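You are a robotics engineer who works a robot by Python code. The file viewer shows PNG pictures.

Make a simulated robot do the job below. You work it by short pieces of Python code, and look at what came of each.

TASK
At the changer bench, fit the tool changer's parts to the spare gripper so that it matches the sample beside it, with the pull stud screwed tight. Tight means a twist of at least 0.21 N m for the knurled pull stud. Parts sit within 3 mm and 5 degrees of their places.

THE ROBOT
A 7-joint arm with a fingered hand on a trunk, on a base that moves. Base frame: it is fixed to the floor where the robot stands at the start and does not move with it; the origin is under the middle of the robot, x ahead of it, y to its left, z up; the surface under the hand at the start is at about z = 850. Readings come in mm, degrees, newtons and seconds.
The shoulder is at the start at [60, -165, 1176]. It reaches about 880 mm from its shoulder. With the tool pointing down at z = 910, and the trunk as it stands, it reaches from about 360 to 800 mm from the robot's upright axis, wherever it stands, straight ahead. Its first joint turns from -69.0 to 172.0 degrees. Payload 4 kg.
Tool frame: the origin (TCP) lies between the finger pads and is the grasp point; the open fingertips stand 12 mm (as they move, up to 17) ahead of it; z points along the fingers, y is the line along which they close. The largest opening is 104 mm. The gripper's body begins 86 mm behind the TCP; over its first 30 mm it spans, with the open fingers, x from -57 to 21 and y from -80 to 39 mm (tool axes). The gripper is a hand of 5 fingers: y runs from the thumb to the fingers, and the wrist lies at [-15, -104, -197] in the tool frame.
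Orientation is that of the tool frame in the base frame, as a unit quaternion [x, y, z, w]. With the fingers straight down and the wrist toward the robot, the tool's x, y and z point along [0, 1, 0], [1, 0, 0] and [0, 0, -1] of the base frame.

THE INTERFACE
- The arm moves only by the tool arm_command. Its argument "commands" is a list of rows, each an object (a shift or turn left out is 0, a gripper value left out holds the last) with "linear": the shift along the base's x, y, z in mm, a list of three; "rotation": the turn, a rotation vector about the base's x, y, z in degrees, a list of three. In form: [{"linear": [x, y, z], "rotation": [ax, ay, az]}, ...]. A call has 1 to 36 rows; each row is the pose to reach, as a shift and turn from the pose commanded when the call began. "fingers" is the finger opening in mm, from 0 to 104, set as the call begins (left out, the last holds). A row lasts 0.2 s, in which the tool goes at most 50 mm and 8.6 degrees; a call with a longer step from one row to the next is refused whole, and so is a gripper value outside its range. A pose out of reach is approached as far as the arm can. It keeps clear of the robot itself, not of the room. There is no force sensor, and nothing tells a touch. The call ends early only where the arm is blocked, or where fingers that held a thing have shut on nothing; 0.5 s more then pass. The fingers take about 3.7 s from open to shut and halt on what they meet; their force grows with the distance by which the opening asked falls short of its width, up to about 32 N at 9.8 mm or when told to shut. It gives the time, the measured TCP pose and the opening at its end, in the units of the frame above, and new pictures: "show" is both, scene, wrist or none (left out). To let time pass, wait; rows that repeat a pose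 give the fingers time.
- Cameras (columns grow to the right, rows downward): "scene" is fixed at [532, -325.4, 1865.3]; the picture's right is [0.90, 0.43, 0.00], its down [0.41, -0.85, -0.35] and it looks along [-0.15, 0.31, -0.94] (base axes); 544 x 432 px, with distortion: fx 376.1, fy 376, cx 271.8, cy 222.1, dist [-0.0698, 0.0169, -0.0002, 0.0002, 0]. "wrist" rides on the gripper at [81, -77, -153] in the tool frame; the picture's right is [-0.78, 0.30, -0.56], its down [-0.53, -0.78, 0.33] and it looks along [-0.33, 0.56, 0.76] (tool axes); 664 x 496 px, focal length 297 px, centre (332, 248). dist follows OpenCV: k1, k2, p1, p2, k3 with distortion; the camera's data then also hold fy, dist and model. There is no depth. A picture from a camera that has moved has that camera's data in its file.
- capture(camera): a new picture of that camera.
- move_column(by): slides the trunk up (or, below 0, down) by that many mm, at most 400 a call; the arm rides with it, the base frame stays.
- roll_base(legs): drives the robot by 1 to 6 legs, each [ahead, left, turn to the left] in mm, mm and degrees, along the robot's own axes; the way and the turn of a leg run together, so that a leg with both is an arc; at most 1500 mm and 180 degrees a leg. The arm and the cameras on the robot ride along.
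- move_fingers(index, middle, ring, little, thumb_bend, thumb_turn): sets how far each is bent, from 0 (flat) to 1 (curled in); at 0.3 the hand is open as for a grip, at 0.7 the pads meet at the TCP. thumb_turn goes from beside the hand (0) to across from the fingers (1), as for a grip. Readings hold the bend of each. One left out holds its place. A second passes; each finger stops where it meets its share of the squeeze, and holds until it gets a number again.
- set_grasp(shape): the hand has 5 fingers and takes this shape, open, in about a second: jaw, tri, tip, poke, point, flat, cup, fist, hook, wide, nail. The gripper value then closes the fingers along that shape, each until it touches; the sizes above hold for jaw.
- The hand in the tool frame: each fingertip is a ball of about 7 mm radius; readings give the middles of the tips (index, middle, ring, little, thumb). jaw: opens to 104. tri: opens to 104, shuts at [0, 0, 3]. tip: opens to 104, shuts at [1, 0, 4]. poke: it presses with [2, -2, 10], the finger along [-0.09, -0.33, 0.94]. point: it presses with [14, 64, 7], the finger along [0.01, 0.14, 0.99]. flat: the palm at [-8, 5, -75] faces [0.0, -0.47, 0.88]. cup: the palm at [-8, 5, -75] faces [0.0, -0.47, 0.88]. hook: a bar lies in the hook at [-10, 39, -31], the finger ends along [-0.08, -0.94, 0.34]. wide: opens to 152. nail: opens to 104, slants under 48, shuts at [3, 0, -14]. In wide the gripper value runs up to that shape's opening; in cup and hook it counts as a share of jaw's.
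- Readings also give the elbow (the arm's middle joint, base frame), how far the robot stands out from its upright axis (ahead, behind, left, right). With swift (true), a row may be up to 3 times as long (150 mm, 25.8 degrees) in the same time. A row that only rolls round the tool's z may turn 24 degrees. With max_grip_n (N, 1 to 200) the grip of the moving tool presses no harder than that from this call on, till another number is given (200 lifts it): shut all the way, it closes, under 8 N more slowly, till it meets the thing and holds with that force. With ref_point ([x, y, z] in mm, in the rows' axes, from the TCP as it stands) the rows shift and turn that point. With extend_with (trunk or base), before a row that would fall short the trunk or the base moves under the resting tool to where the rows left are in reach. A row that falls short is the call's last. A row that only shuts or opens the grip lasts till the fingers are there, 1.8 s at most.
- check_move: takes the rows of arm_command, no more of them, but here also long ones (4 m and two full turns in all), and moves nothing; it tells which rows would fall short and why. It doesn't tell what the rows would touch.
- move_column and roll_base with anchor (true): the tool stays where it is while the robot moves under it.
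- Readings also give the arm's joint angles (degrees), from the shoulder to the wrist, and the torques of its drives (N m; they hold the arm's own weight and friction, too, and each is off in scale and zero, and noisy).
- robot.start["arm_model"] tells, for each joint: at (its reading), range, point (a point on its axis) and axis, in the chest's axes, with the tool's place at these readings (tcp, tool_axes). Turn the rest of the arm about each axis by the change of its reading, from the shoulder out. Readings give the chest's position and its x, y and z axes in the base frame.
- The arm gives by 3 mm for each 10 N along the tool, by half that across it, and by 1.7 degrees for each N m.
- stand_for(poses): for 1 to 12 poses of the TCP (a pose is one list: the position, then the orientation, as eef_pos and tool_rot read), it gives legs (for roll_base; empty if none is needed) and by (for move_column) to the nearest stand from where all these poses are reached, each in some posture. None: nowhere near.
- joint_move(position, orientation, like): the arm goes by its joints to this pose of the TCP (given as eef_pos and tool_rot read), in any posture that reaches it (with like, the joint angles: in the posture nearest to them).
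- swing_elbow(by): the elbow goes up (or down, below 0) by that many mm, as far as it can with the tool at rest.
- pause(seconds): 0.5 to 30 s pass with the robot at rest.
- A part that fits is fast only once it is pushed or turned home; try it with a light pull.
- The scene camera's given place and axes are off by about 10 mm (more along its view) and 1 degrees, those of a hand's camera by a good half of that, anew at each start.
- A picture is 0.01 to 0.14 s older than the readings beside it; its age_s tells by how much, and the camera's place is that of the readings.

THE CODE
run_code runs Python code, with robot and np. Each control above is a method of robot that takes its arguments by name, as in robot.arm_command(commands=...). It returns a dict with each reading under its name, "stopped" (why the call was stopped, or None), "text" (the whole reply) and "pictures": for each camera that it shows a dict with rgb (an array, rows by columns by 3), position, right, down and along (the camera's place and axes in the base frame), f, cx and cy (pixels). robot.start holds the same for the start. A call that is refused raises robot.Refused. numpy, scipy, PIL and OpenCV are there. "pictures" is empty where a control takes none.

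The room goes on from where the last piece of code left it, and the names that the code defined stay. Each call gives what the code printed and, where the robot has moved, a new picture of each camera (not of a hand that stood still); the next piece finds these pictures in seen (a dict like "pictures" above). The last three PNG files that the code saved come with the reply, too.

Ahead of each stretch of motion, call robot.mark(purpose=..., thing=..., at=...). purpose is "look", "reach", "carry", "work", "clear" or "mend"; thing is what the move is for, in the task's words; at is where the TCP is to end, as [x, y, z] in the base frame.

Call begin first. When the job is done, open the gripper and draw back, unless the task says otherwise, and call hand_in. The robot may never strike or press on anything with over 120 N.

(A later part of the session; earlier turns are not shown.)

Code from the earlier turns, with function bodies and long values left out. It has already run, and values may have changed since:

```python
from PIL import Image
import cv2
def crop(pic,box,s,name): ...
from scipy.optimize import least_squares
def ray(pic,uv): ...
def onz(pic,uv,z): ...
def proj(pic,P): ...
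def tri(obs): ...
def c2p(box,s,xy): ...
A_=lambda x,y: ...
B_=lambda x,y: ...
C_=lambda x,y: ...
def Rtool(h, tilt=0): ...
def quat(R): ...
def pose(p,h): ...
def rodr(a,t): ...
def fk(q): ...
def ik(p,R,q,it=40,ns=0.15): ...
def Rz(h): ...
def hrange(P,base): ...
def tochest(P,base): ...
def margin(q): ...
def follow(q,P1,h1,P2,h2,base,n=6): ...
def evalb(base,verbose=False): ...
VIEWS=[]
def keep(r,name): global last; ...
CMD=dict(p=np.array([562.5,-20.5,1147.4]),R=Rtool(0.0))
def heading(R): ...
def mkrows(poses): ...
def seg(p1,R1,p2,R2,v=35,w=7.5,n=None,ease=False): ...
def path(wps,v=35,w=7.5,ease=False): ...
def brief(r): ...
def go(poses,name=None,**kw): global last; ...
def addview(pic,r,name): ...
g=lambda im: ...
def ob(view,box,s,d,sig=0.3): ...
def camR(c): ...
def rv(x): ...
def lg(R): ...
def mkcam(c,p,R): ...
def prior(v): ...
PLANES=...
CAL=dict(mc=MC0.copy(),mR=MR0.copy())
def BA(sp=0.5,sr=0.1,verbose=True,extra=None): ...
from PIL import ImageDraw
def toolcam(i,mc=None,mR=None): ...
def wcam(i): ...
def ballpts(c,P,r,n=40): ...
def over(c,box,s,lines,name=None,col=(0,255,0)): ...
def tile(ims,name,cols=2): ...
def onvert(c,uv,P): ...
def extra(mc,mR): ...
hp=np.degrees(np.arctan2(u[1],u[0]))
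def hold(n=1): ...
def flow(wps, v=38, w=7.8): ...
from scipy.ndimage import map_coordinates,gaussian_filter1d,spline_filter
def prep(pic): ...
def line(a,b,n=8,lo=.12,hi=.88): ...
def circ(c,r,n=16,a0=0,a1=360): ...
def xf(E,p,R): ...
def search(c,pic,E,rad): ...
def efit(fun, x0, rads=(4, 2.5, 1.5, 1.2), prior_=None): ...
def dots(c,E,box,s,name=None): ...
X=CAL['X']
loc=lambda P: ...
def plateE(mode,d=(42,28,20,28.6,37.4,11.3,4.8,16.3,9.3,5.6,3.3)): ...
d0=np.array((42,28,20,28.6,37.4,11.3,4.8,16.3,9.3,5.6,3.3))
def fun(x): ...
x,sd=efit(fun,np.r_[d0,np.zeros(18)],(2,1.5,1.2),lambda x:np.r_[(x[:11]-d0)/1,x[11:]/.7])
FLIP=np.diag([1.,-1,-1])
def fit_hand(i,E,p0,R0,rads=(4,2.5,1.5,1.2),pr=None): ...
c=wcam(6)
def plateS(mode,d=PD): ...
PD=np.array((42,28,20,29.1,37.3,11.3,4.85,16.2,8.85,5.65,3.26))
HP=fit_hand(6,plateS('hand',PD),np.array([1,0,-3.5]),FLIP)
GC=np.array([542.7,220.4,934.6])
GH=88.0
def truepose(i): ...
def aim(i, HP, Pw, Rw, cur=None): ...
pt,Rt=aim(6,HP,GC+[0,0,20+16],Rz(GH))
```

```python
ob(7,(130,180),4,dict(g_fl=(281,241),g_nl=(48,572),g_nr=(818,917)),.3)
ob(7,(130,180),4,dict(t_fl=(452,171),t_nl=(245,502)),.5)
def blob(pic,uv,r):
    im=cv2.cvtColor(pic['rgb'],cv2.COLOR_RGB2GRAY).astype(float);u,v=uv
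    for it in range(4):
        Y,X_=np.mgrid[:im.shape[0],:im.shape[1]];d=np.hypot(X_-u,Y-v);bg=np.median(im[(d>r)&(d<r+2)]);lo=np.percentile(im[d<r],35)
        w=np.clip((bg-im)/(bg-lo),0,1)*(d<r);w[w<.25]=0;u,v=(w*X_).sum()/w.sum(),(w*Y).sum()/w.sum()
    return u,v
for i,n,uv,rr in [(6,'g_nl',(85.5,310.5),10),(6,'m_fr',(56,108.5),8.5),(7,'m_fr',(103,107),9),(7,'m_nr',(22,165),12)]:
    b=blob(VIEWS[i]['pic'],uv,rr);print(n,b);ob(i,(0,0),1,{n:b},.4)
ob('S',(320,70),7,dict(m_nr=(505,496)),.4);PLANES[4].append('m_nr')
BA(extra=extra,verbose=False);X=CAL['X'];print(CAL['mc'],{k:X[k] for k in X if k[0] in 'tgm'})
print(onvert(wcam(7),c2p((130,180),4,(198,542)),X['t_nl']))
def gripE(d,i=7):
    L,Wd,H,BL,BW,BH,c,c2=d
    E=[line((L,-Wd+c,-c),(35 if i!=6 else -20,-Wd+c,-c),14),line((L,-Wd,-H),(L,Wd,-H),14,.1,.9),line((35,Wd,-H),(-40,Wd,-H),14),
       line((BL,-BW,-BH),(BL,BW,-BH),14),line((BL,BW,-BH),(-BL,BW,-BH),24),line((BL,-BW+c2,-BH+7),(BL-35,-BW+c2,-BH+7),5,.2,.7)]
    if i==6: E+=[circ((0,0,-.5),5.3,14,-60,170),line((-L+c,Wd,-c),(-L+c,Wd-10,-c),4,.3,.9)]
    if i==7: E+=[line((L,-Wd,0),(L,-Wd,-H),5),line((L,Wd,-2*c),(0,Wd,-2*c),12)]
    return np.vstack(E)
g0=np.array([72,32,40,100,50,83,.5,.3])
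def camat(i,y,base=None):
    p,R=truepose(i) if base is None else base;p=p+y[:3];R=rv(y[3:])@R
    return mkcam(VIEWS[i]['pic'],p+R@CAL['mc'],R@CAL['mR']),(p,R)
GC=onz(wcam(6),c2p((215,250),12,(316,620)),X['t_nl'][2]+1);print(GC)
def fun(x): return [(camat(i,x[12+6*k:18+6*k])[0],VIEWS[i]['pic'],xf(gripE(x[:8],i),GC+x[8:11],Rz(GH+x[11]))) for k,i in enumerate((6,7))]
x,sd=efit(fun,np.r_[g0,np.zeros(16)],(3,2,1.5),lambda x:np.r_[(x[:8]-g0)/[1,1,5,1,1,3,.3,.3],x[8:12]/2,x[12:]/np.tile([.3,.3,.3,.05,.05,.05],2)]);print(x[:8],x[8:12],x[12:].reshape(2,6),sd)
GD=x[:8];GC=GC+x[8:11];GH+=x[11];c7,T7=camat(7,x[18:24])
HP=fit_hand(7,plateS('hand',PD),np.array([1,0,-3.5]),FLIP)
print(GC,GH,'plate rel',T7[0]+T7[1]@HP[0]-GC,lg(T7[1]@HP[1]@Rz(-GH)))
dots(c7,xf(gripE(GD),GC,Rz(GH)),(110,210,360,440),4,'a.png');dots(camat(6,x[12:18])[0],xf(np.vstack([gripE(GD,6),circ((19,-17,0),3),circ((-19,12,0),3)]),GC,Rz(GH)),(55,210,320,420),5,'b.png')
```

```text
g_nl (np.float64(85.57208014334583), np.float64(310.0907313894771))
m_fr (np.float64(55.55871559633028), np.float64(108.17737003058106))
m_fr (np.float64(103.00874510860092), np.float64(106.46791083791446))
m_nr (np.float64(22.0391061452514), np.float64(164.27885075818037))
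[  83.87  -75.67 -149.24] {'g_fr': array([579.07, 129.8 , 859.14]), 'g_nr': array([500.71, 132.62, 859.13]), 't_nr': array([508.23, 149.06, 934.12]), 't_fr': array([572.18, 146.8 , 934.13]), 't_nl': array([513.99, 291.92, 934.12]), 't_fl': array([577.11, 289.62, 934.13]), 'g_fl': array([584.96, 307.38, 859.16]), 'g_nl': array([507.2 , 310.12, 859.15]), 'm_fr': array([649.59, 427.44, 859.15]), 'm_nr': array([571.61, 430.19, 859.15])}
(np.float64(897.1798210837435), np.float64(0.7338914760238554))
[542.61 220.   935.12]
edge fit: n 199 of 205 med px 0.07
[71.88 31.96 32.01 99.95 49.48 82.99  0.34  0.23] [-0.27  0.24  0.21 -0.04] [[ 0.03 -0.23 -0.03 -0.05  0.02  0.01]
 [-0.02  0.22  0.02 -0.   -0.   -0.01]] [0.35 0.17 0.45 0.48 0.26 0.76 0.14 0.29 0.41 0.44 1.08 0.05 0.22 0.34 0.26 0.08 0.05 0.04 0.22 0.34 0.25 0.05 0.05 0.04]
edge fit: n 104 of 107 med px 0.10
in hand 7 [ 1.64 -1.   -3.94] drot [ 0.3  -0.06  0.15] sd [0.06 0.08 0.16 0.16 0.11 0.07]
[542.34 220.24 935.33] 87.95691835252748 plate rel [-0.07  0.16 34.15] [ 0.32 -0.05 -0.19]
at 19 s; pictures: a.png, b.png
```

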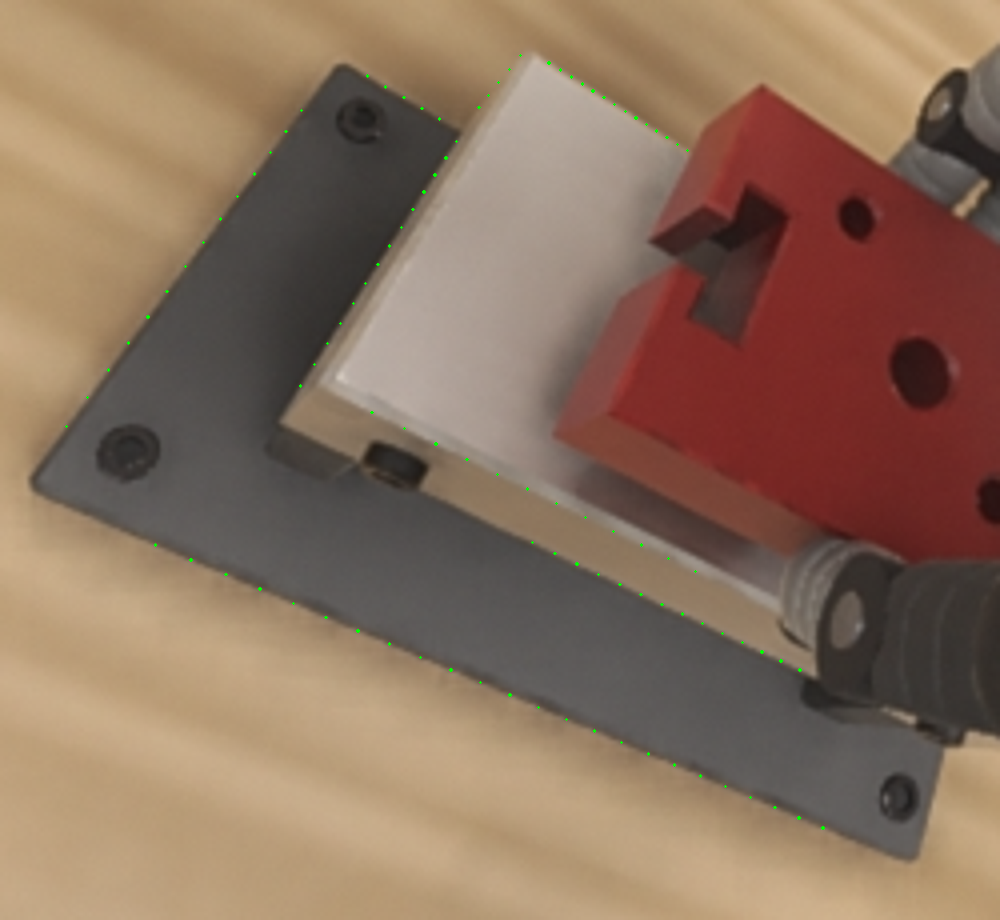

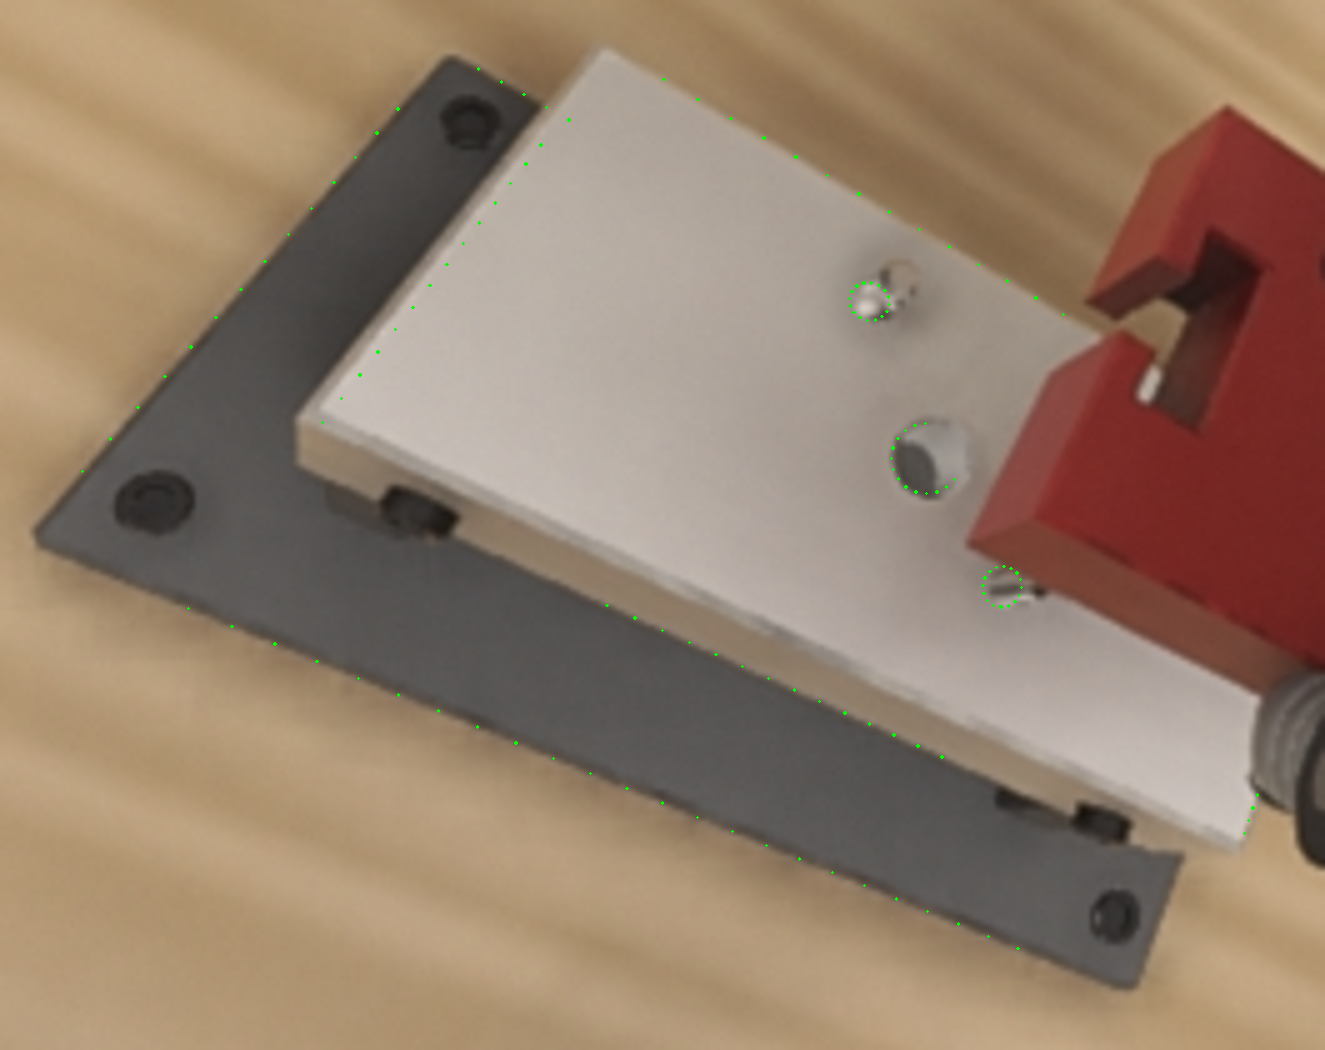

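```python
def locate(i,E,rads=(3,2,1.5)):
    Ew=xf(E,GC,Rz(GH))
    x,sd=efit(lambda x:[(camat(i,x,prior(VIEWS[i]))[0],VIEWS[i]['pic'],Ew)],np.zeros(6),rads,lambda x:x/[.5,.5,.5,.1,.1,.1])
    c,T=camat(i,x,prior(VIEWS[i]));print('locate',i,x);CAL['cams'][i]=c;CAL['T'][i]=T;return T
def rel(T,H,Rw=None):
    print('rel to gripper',Rz(-GH)@(T[0]+T[1]@H[0]-GC),lg(Rz(-GH)@T[1]@H[1]@(np.eye(3) if Rw is None else Rw.T)))
pt,Rt=aim(7,HP,GC+[0.15,-0.15,27],Rz(GH),T7)
r=go(path([(pt,Rt,2.5)]),'plate entering')
T=locate(8,gripE(GD));HP=fit_hand(8,plateS('hand',PD),np.array([1,0,-3.5]),FLIP);rel(T,HP)
```

```text
t 19.8 stop None pos [545.2 218.3 957.8] h -2.11 z [0.0085, 0.0027, -1.0] open 47.4 
 cmd [545.35 217.93 958.7 ] q [ 104.9   22.1 -108.5  122.3 -122.3   81.4  -71.7] 
 tq [15.99  0.54  6.06 -1.67 -1.23  0.43 -0.19] elbow [ 454.3  -95.3 1252.8] chest [  83.2  177.1 1176.7] 
 tips [[9.5, 32.3, 4.2], [-8.2, 33.3, 3.5], [-26.2, -4.8, -66.8], [-36.8, -5.3, -70.5], [0.9, -32.3, 3.1]] bend [0.5  0.5  1.   1.   0.55 1.  ]
view 8 plate entering
edge fit: n 100 of 102 med px 0.10
locate 8 [-0.45 -0.23  0.9   0.16  0.1  -0.03]
edge fit: n 104 of 107 med px 0.09
in hand 8 [ 1.63 -1.03 -4.  ] drot [ 0.45 -0.1   0.13] sd [0.06 0.08 0.16 0.17 0.1  0.07]
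rel to gripper [-0.03 -0.29 27.64] [ 0.05 -0.23 -0.2 ]
at 20 s; pictures: scene, wrist
```

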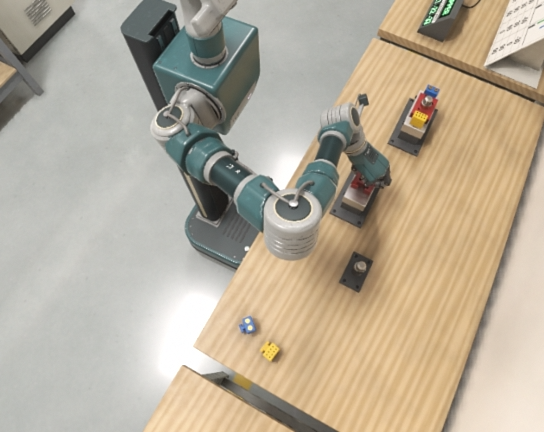

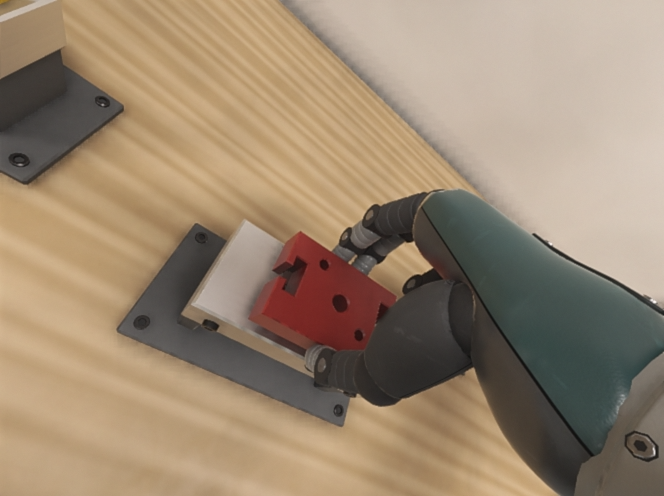

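```python
r=go(path([(CMD['p']+[0,0,-10.5],CMD['R'],3)]),'plate home')
T=locate(9,gripE(GD));HP=fit_hand(9,plateS('hand',PD),np.array([1,0,-3.5]),FLIP);rel(T,HP)
dots(wcam(9),xf(np.vstack([gripE(GD),xf(plateE('hand',PD),np.array([0,0,20]),np.eye(3))]),GC,Rz(GH)),(170,200,410,410),5,'a.png')
```

```text
t 20.8 stop None pos [543.9 218.8 952.3] h -2.11 z [0.0113, -0.0002, -0.9999] open 47.2 
 cmd [545.35 217.93 948.2 ] q [ 104.2   21.9 -109.1  122.2 -123.4   81.3  -71.2] 
 tq [11.96  0.24  2.83 -0.86 -0.24  0.16 -0.29] elbow [ 456.7  -95.8 1248.1] chest [  82.9  177.5 1175.6] 
 tips [[9.5, 32.3, 4.2], [-8.5, 33.4, 4.4], [-26.2, -4.8, -66.8], [-36.8, -5.3, -70.5], [0.1, -32.4, 2.7]] bend [0.5  0.5  1.   1.   0.55 1.  ]
view 9 plate home
edge fit: n 98 of 102 med px 0.09
locate 9 [-0.28 -0.39 -0.02  0.03  0.06  0.01]
edge fit: n 104 of 107 med px 0.09
in hand 9 [ 1.28 -0.82 -4.29] drot [ 0.94  0.07 -0.15] sd [0.06 0.09 0.18 0.16 0.11 0.07]
rel to gripper [-0.58 -0.51 21.43] [ 0.36 -0.12  0.12]
at 21 s; pictures: scene, wrist, a.png
```

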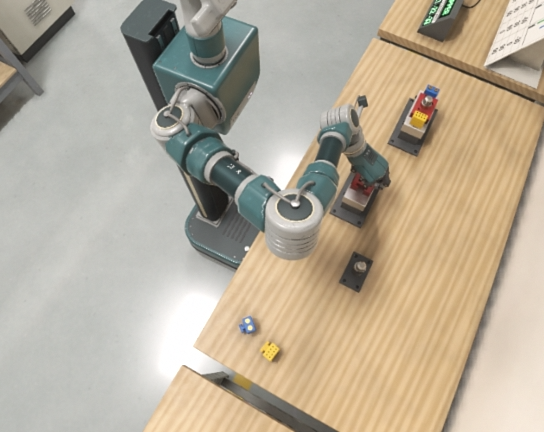

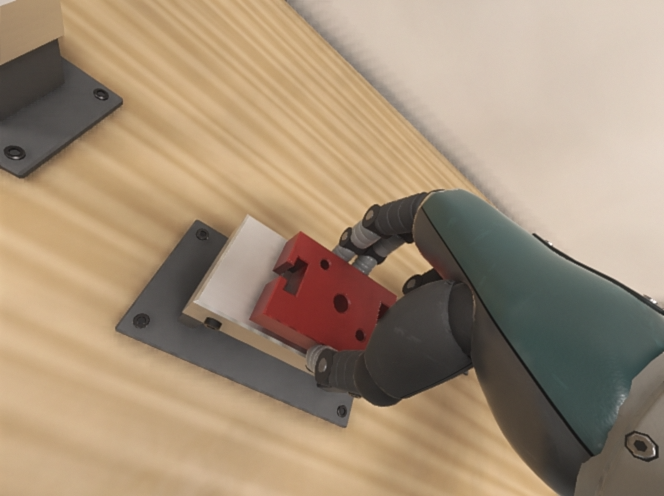

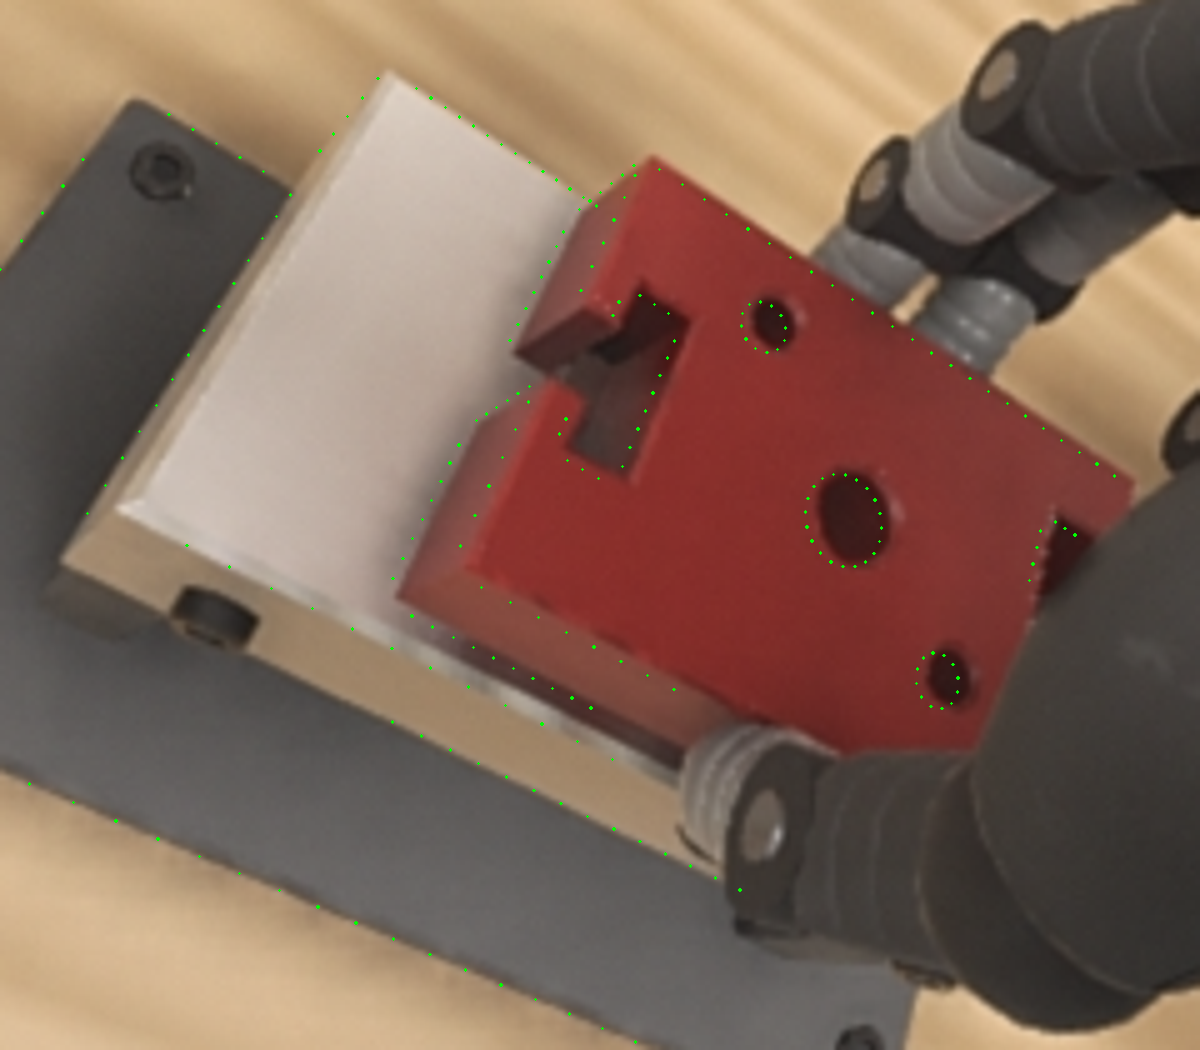

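```python
def avgcap(n=6):
    ims=[robot.capture(camera='wrist')['pictures']['wrist'] for _ in range(n)]
    p=dict(ims[0]);p['rgb']=np.mean([i['rgb'] for i in ims],0).round().astype(np.uint8);return p
tile([crop(VIEWS[i]['pic'],(235,255,315,365),8,'c.png') for i in(8,9)],'a.png')
tile([crop(VIEWS[9]['pic'],(175,280,235,335),11,'c.png'),crop(VIEWS[9]['pic'],(225,205,285,260),11,'c.png'),crop(VIEWS[6]['pic'],(100,270,160,325),11,'c.png'),crop(VIEWS[6]['pic'],(150,205,210,260),11,'c.png')],'b.png')
crop(VIEWS[7]['pic'],(0,0,100,100),8,'c.png')
```

```text
at 21 s; pictures: a.png, b.png, c.png
```

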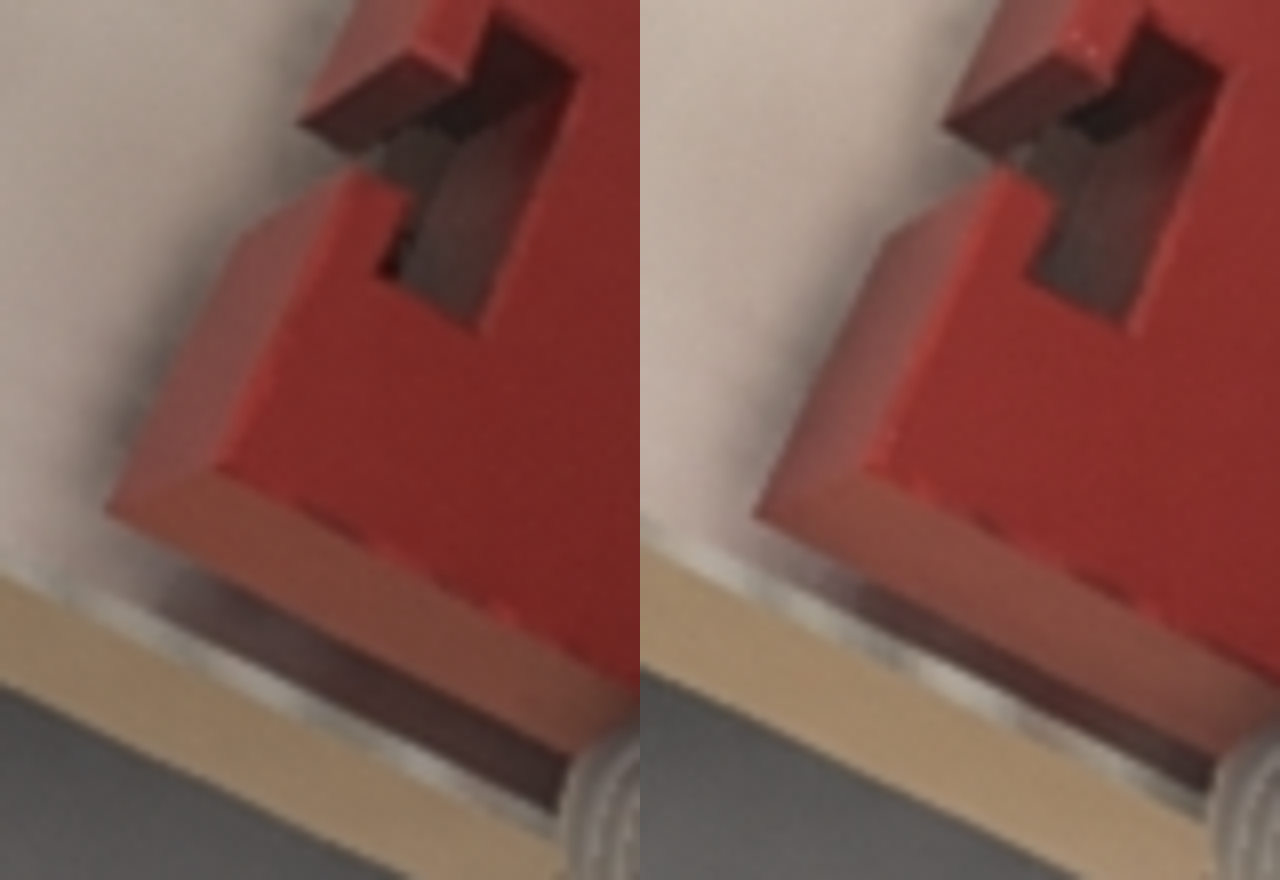

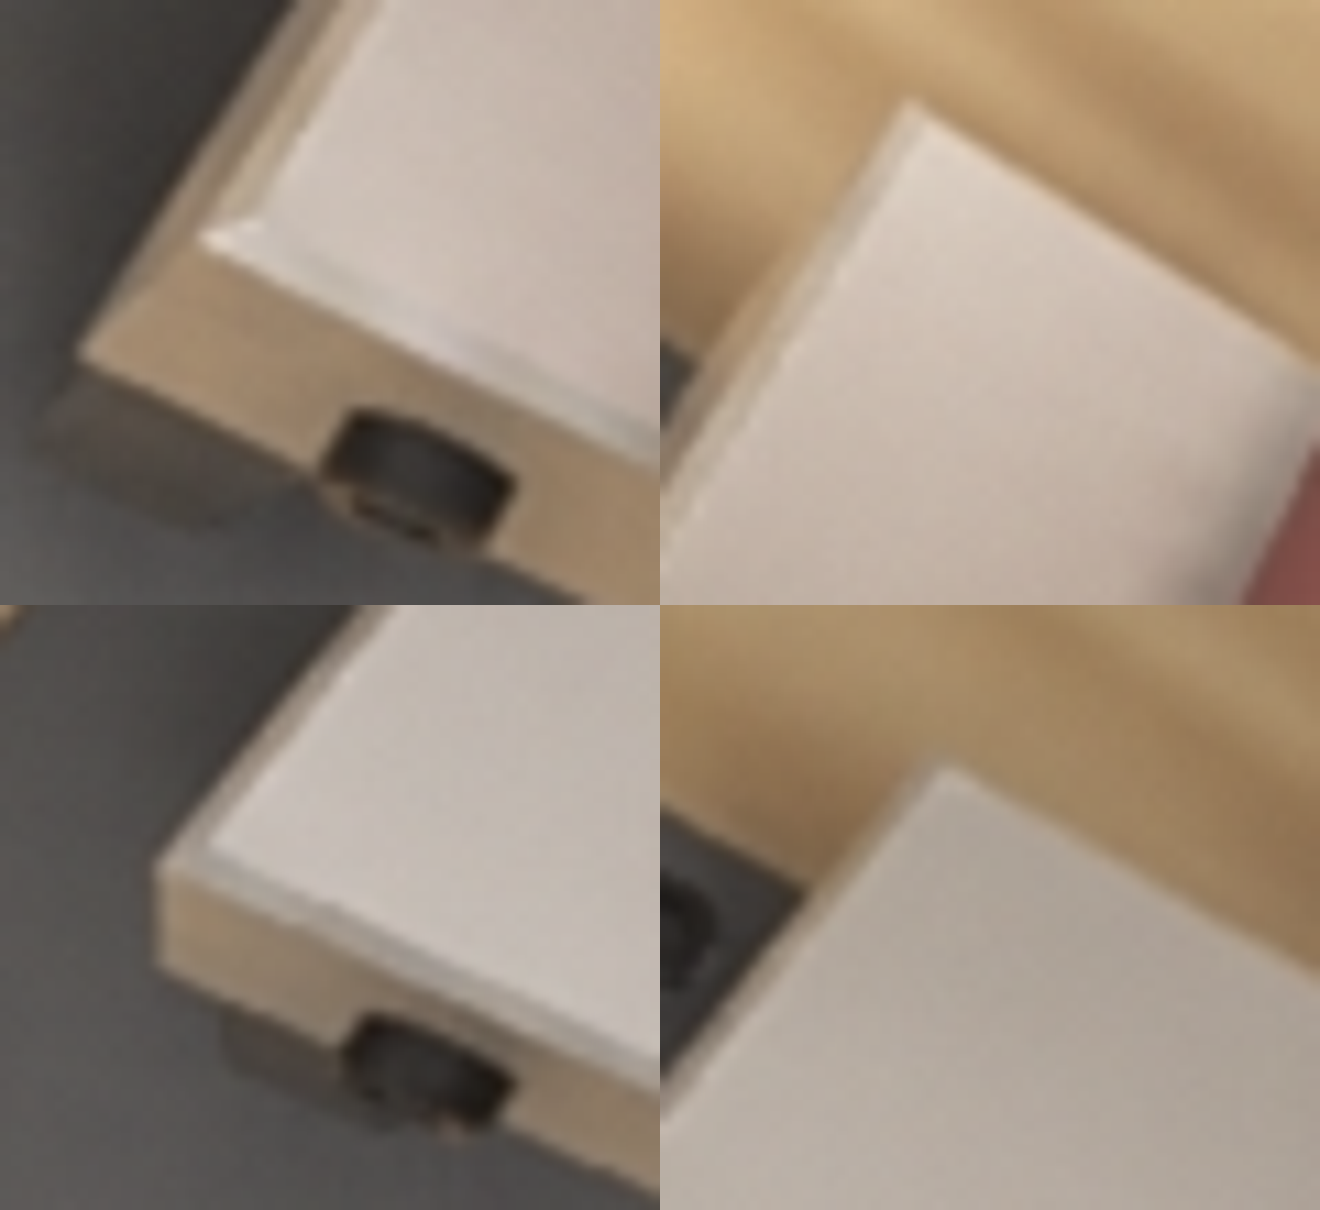

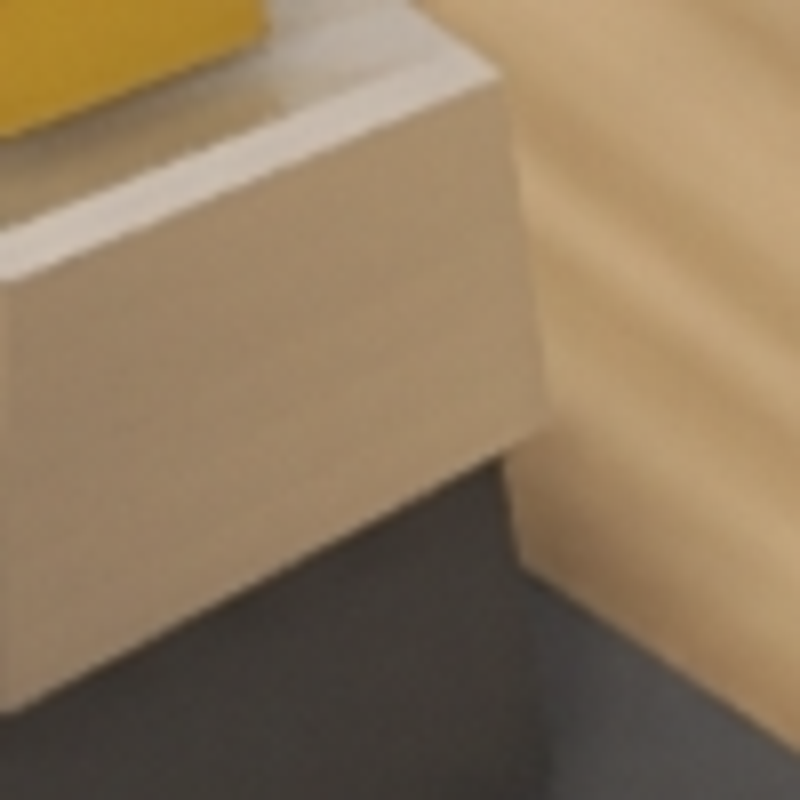

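```python
def gripE(d,i=7):
    L,Wd,H,BL,BW,BH,c,c2=d
    E=[line((L,-Wd,-c),(35 if i!=6 else -20,-Wd,-c),14),line((35,Wd,-H),(-40,Wd,-H),14),line((L,Wd,-c),(0 if i!=6 else -L,Wd,-c),16),line((L-c,-Wd,0),(L-c,Wd,0),14),
       line((BL,-BW,-BH),(BL,BW,-BH),14) if i!=6 else line((BL,-BW,-BH+5),(BL,BW,-BH+5),14),line((BL,BW,-BH),(-BL,BW,-BH),24),line((BL,-BW+c2,-BH+7),(BL-35,-BW+c2,-BH+7),5,.2,.7)]
    if i==6: E+=[line((-L,Wd,-c),(-L,Wd-10,-c),6,.3,.9),line((L,-Wd,-c),(L,Wd,-c),14,.25,.9),line((L,Wd-c,0),(30,Wd-c,0),10),line((-BL+c2,BW,-BH+7),(-BL+c2,BW-30,-BH+7),6,.2,.8)]
    else: E+=[line((L,-Wd,-H),(L,Wd,-H),14,.1,.9)]
    return np.vstack(E)
g0=np.array([72,32,34,100,50,84,2,.3]);vs=(6,7,8,9)
def fun(x): return [(camat(i,x[12+6*k:18+6*k])[0],VIEWS[i]['pic'],xf(gripE(x[:8],i),GC+x[8:11],Rz(GH+x[11]))) for k,i in enumerate(vs)]
x,sd=efit(fun,np.r_[g0,0,0,.7,0,np.zeros(24)],(2,1.5,1.2),lambda x:np.r_[(x[:8]-g0)/[1,1,5,1,1,3,.5,.5],x[8:12]/2,x[12:]/np.tile([.3,.3,.3,.05,.05,.05],4)]);print(x[:8],x[8:12],x[12:].reshape(-1,6),sd[:12])
GD=x[:8];GC=GC+x[8:11];GH+=x[11]
for k,i in enumerate(vs): CAL['cams'][i],CAL['T'][i]=camat(i,x[12+6*k:18+6*k])
rel(CAL['T'][9],HP);print(GC,GH)
dots(wcam(6),xf(np.vstack([gripE(GD,6),circ((19,-17,0),3),circ((-19,12,0),3),circ((0,0,0),5.5)]),GC,Rz(GH)),(105,210,320,390),6,'b.png')
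```

```text
edge fit: n 478 of 482 med px 0.09
[71.69 32.02 33.52 99.83 49.64 84.86  1.62 -0.09] [0.29 0.04 0.13 0.03] [[ 0.01 -0.08  0.05  0.04  0.01  0.02]
 [-0.02  0.2   0.03 -0.07  0.02 -0.02]
 [ 0.03 -0.12 -0.06 -0.02  0.04  0.01]
 [-0.02  0.02 -0.03 -0.1   0.03 -0.01]] [0.3  0.15 0.24 0.43 0.23 0.83 0.03 0.42 0.35 0.36 0.83 0.03]
rel to gripper [-0.61 -0.19 21.27] [ 0.38 -0.02  0.08]
[542.63 220.29 935.46] 87.98914979219215
at 21 s; pictures: b.png
```

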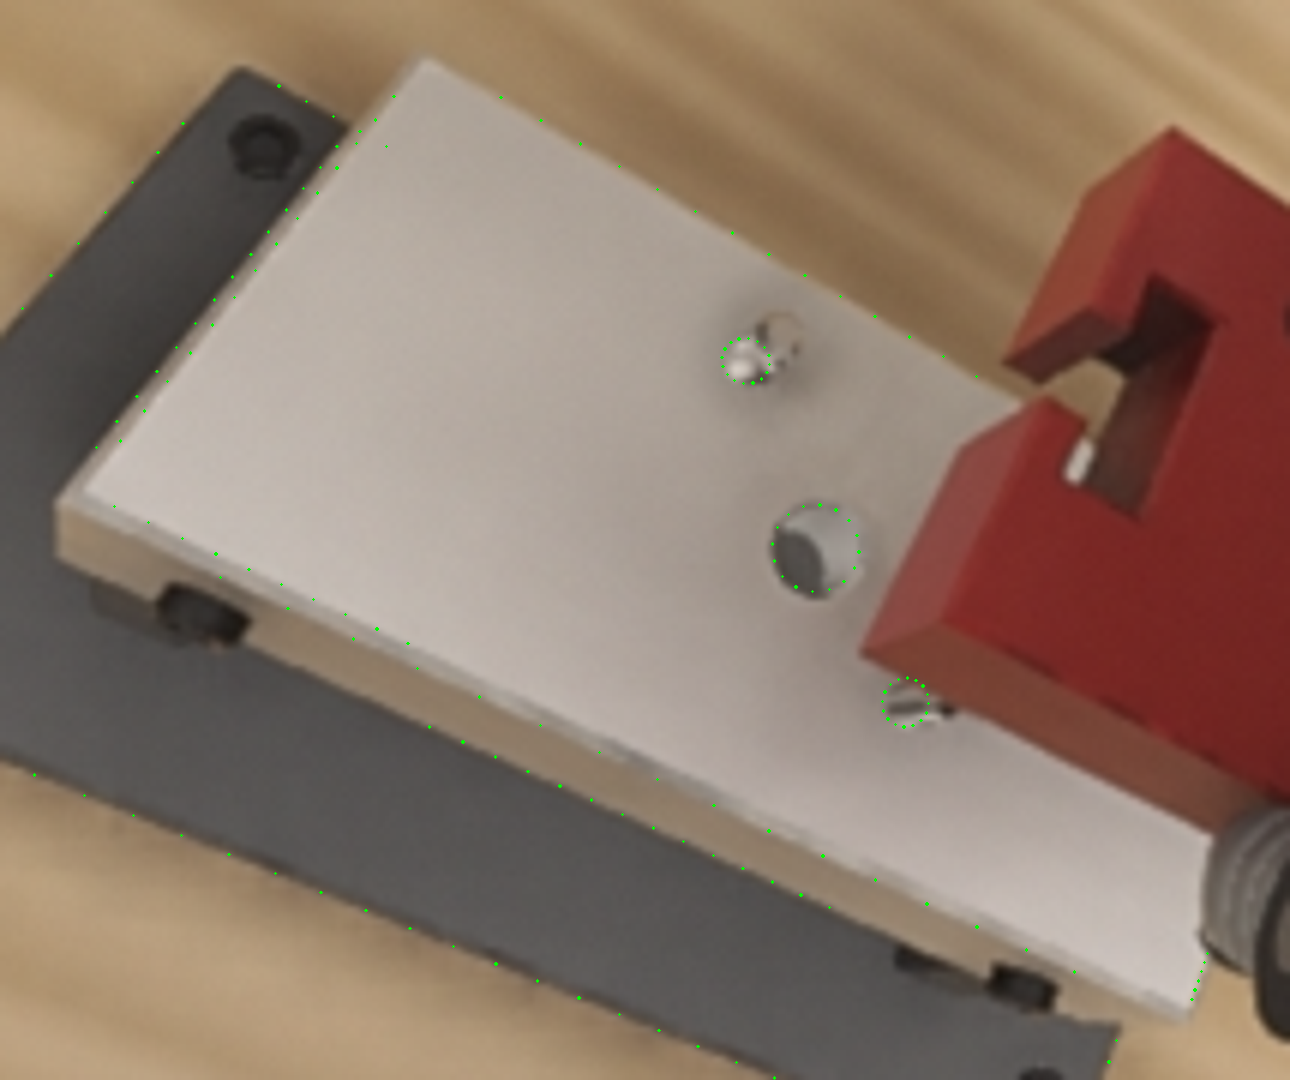

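```python
robot.mark(purpose='work',thing='red changer plate',at=[544,218.5,951])
r=go(path([(CMD['p']+[0,0,-3],CMD['R'],1.5)]),'plate pressed')
T=locate(10,gripE(GD));HP=fit_hand(10,plateS('hand',PD),np.array([1,0,-3.5]),FLIP);rel(T,HP)
```

```text
t 21.4 stop None pos [544.6 218.5 952.1] h -2.11 z [0.0128, 0.0012, -0.9999] open 47.0 
 cmd [545.35 217.93 945.2 ] q [ 104.    21.8 -109.1  122.  -123.7   81.1  -71.3] 
 tq [ 9.23 -0.09  1.14 -0.91  0.14 -0.07 -0.29] elbow [ 457.3  -95.3 1247.5] chest [  82.7  176.5 1175.7] 
 tips [[8.9, 32.1, 4.2], [-8.5, 33.4, 4.4], [-26.2, -4.8, -66.8], [-36.8, -5.3, -70.5], [0.5, -33.1, 2.6]] bend [0.5  0.5  1.   1.   0.55 1.  ]
view 10 plate pressed
edge fit: n 114 of 115 med px 0.09
locate 10 [-0.5  -0.11 -0.22 -0.07  0.1  -0.01]
edge fit: n 104 of 107 med px 0.10
in hand 10 [ 1.04 -1.05 -4.78] drot [ 0.95  0.02 -0.22] sd [0.06 0.08 0.16 0.16 0.11 0.07]
rel to gripper [-0.62 -0.23 21.24] [ 0.31 -0.06  0.13]
at 21 s; pictures: scene, wrist
```

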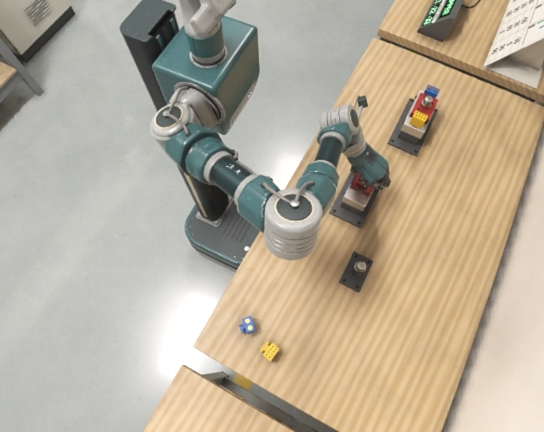

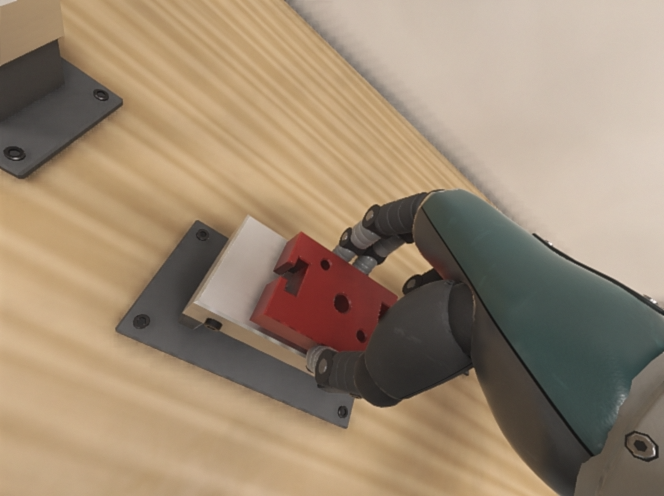

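```python
PC=CAL['T'][10][0]+CAL['T'][10][1]@HP[0];print('plate top centre',PC)
ZT=851.7
o0=lambda x,y:(wcam(0),c2p((80,135),8,(x,y)));o1=lambda x,y:(wcam(1),c2p((175,250),10,(x,y)))
print('stud top',tri([o0(515,203),o1(686,363),(CAL['cams']['S'],B_(822,156))]))
X=CAL['X'];SC=np.mean([X[k] for k in ['s_fl','s_nl','s_fr','s_nr']],0);print(SC)
def ring(c,r,z): return circ((c[0],c[1],z),r,41,0,359.9)[:,:3]
L=[ring(SC,13,855.7),ring(SC,14,882),ring(SC,14,898),ring(SC,10,912),ring(SC,6.5,917)]
tile([over(wcam(0),(118,145,168,205),12,L),over(wcam(1),(210,265,260,315),12,L),crop(VIEWS[0]['pic'],(118,145,168,205),12,'c.png'),crop(VIEWS[1]['pic'],(210,265,260,315),12,'c.png')],'a.png')
yc=np.mean([X[k] for k in ['y1','y4','y5','y8']],0);d=X['y1']+X['y5']-X['y4']-X['y8'];hy=np.degrees(np.arctan2(d[1],d[0]))+90;print(yc,hy)
print('yellow top',[(Rz(-hy)@(onz(wcam(1),c2p((335,425),8,p),yc[2]-.5)-yc))[:2] for p in [(228,92),(370,205),(322,340),(185,237)]])
print('yellow top',[(Rz(-hy)@(onz(wcam(2),c2p((230,200),8,p),yc[2]-.5)-yc))[:2] for p in [(1132,635),(1212,738),(1110,885),(1027,772)]])
print('yellow tab',[(Rz(-hy)@(onz(wcam(1),c2p((335,425),8,p),ZT+20)-yc))[:2] for p in [(130,260),(119,298),(230,382),(245,345),(168,284),(218,322)]])
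bc=(X['b1']+X['b2'])/2;d=X['b2']-X['b1'];hb=np.degrees(np.arctan2(d[1],d[0]))-90;print(bc,hb)
print('blue top',[(Rz(-hb)@(onz(wcam(0),C_(*p),yc[2]-.5)-bc))[:2] for p in [(160,1055),(330,958),(368,1070),(198,1165)]])
print('blue tab',[(Rz(-hb)@(onz(wcam(0),C_(*p),ZT+20)-bc))[:2] for p in [(237,1195),(330,1140)]])
c=toolcam(10)
def onx(c,uv,x): o,v=ray(c,uv);return o+v*(x-o[0])/v[0]
print('thumb',onx(c,(322,366),9),[onx(c,p,0) for p in [(330,386),(355,392),(380,405),(405,397)]],'index',onx(c,(346,236),17),onx(c,(369,215),18))
```

```text
plate top centre [542.83 219.65 956.7 ]
stud top (array([626.21,  -3.33, 922.53]), [np.float64(1.0954951227375846), np.float64(0.22323435255961213), np.float64(1.1639322122475386)])
[625.35  -2.83 855.86]
[ 510.39 -294.14  889.21] 168.34022206600733
yellow top [array([-10.95, -22.67]), array([-10.96,  17.43]), array([12.9 , 16.47]), array([ 13.27, -20.54])]
yellow top [array([-12.32,  16.3 ]), array([10.91, 16.01]), array([ 11.29, -21.61]), array([-12.07, -20.31])]
yellow tab [array([ 18.67, -16.96]), array([ 24.81, -16.27]), array([24.81, 13.98]), array([18.29, 14.49]), array([18.  , -6.99]), array([17.97,  6.79])]
[ 429.82 -259.77  891.06] -133.9028883436373
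blue top [array([-11.45, -20.38]), array([-12.66,  17.73]), array([11.86, 18.06]), array([ 11.18, -19.67])]
blue tab [array([ 24.66, -10.14]), array([24.81, 11.25])]
thumb [  9.   -42.5  -18.82] [array([  0.  , -48.6 , -16.39]), array([  0.  , -50.6 , -36.96]), array([  0.  , -54.66, -53.98]), array([  0.  , -51.19, -65.98])] index [ 17.    37.34 -12.61] [ 18.    42.61 -34.39]
at 21 s; pictures: c.png, a.png
```

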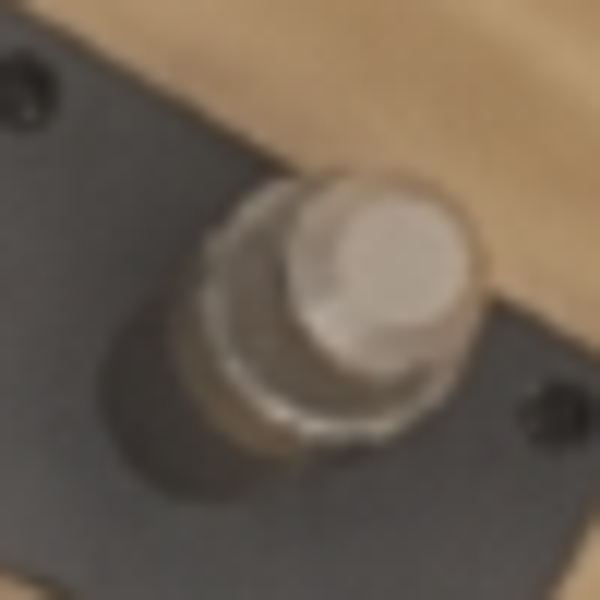

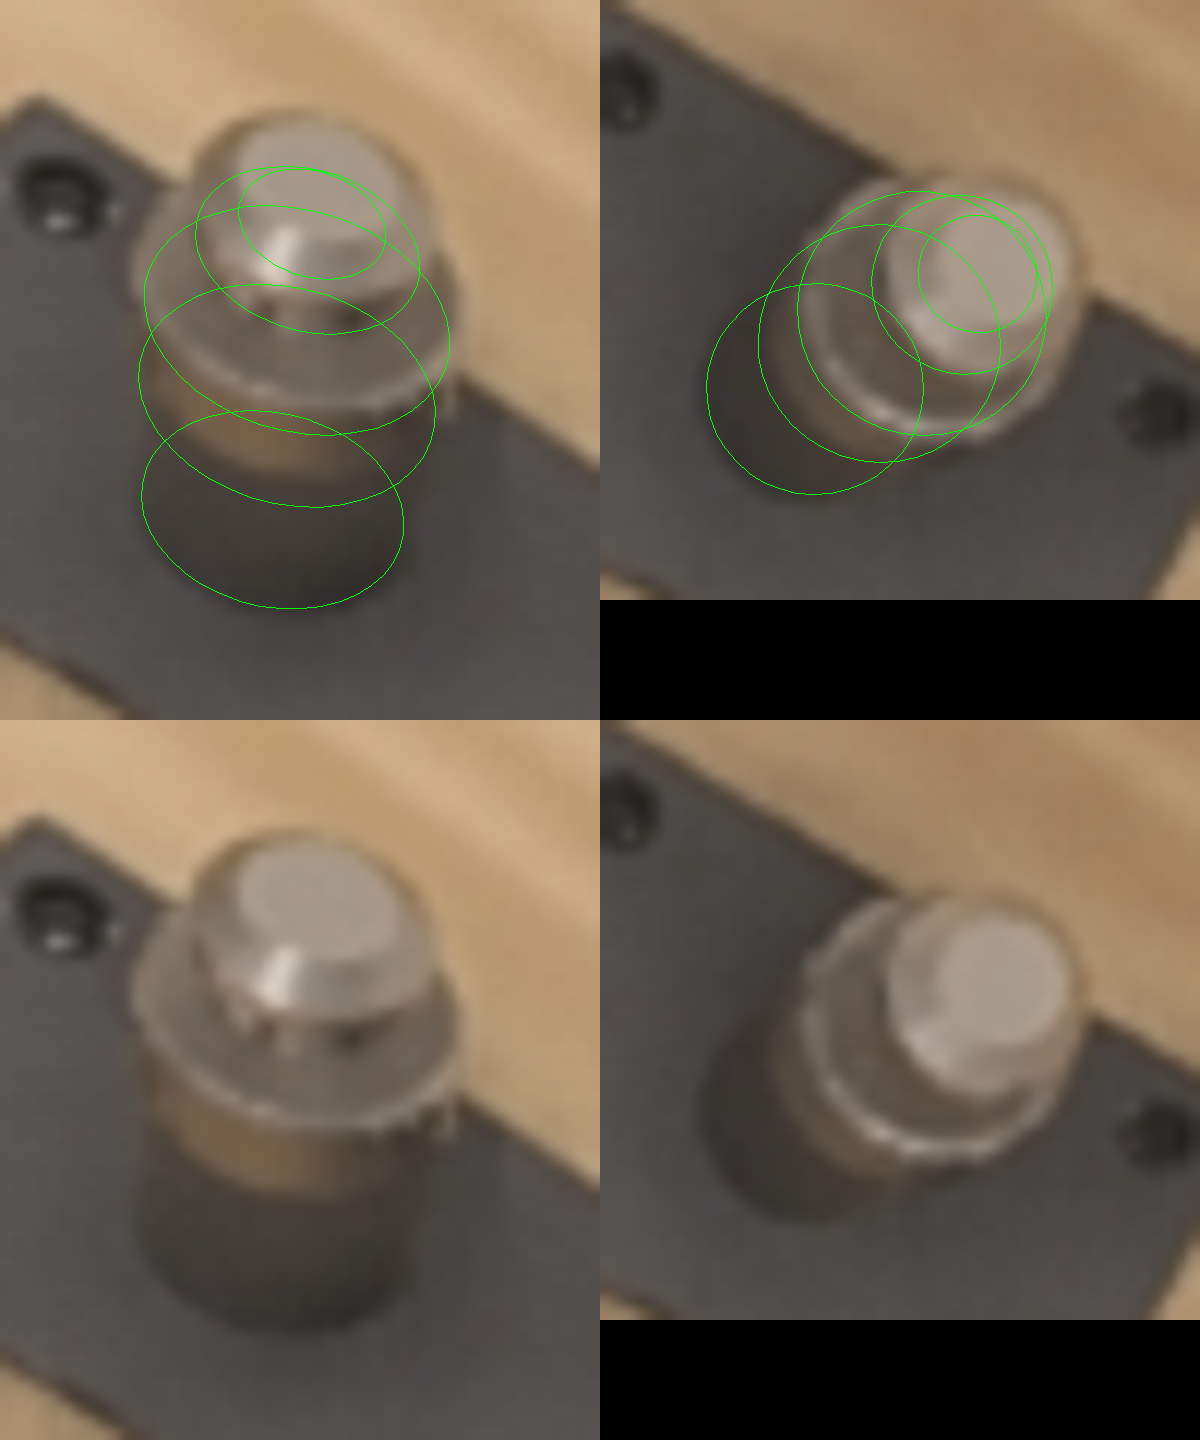

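```python
p=np.array([543,219,975.])
for hs in ([20,30,40,50,60,70,80],[40,0,-40,-80,-100,-120,-140,-160,-180,-200,-220,-240,-260]):
    print(hs,robot.check_move(commands=mkrows([(p,Rtool(h)) for h in hs]))['text'])
robot.mark(purpose='clear',thing='red changer plate',at=[545,218,990])
r=go(path([(CMD['p']+[0,0,6.5],CMD['R'],3.5)])+[(CMD['p']+[0,0,6.5],CMD['R'])]*2,fingers=68)
robot.mark(purpose='reach',thing='pull stud',at=[625.5,-3,899])
ps=flow([((546,216,990),-2),((610,60,1000),6),((626,-3,958),10)])
k=4
r=go(ps,'over stud',fingers=56)
crop(VIEWS[-1]['pic'],(200,230,380,400),6,'a.png')
```

```text
[20, 30, 40, 50, 60, 70, 80] would fall short: row 7 (row 7: joint 7 at its end (1 is at the shoulder); short by 0.0 mm and 11.0 degrees; another posture of the arm reaches the last pose; with extend_with the robot looks for a place from which the rows are in reach)
fingertips at the last pose, as now bent (base frame): [[538.0, 253.0, 971.0], [556.0, 251.0, 971.0], [567.0, 211.0, 1041.0], [577.0, 208.0, 1046.0], [536.0, 187.0, 972.0]]
[40, 0, -40, -80, -100, -120, -140, -160, -180, -200, -220, -240, -260] would fall short: row 10, 11, 12, 13 (row 10: joint 7 at its end (1 is at the shoulder); short by 0.0 mm and 91.0 degrees; another posture of the arm reaches the last pose; with extend_with the robot looks for a place from which the rows are in reach)
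fingertips at the last pose, as now bent (base frame): [[527.0, 250.0, 971.0], [545.0, 254.0, 971.0], [568.0, 220.0, 1041.0], [579.0, 221.0, 1046.0], [548.0, 187.0, 972.0]]
t 22.7 stop None pos [545.7 218.5 950.8] h -2.11 z [0.0084, -0.003, -1.0] open 68.7 
 cmd [545.35 217.93 951.7 ] q [ 104.1   21.9 -109.1  122.2 -123.5   81.3  -71.3] 
 tq [15.13  0.51  5.12 -0.7  -0.87  0.36 -0.25] elbow [ 458.8  -93.9 1249. ] chest [  83.5  177.2 1176.8] 
 tips [[9.0, 40.7, 3.9], [-9.5, 40.6, 3.6], [-24.8, -6.3, -58.8], [-37.2, -7.8, -65.4], [0.0, -43.7, 2.7]] bend [0.43 0.44 0.97 0.99 0.44 0.99]
t 25.7 stop None pos [625.2  -2.8 958.7] h 10.23 z [-0.0028, -0.0003, -1.0] open 55.5 
 cmd [626.  -3. 958.] q [ 106.4   60.3 -113.2  115.6 -117.2   54.1 -124. ] 
 tq [13.01 -2.1   6.23 -0.77 -0.51 -0.29 -0.32] elbow [ 316.4 -273.4 1221.9] chest [  83.   175.6 1175.3] 
 tips [[9.3, 34.7, 4.4], [-9.5, 35.2, 4.1], [-24.9, -7.1, -55.0], [-36.8, -7.7, -62.0], [0.3, -36.0, 3.0]] bend [0.48 0.49 0.95 0.96 0.49 1.  ]
view 11 over stud
at 26 s; pictures: scene, wrist, a.png
```

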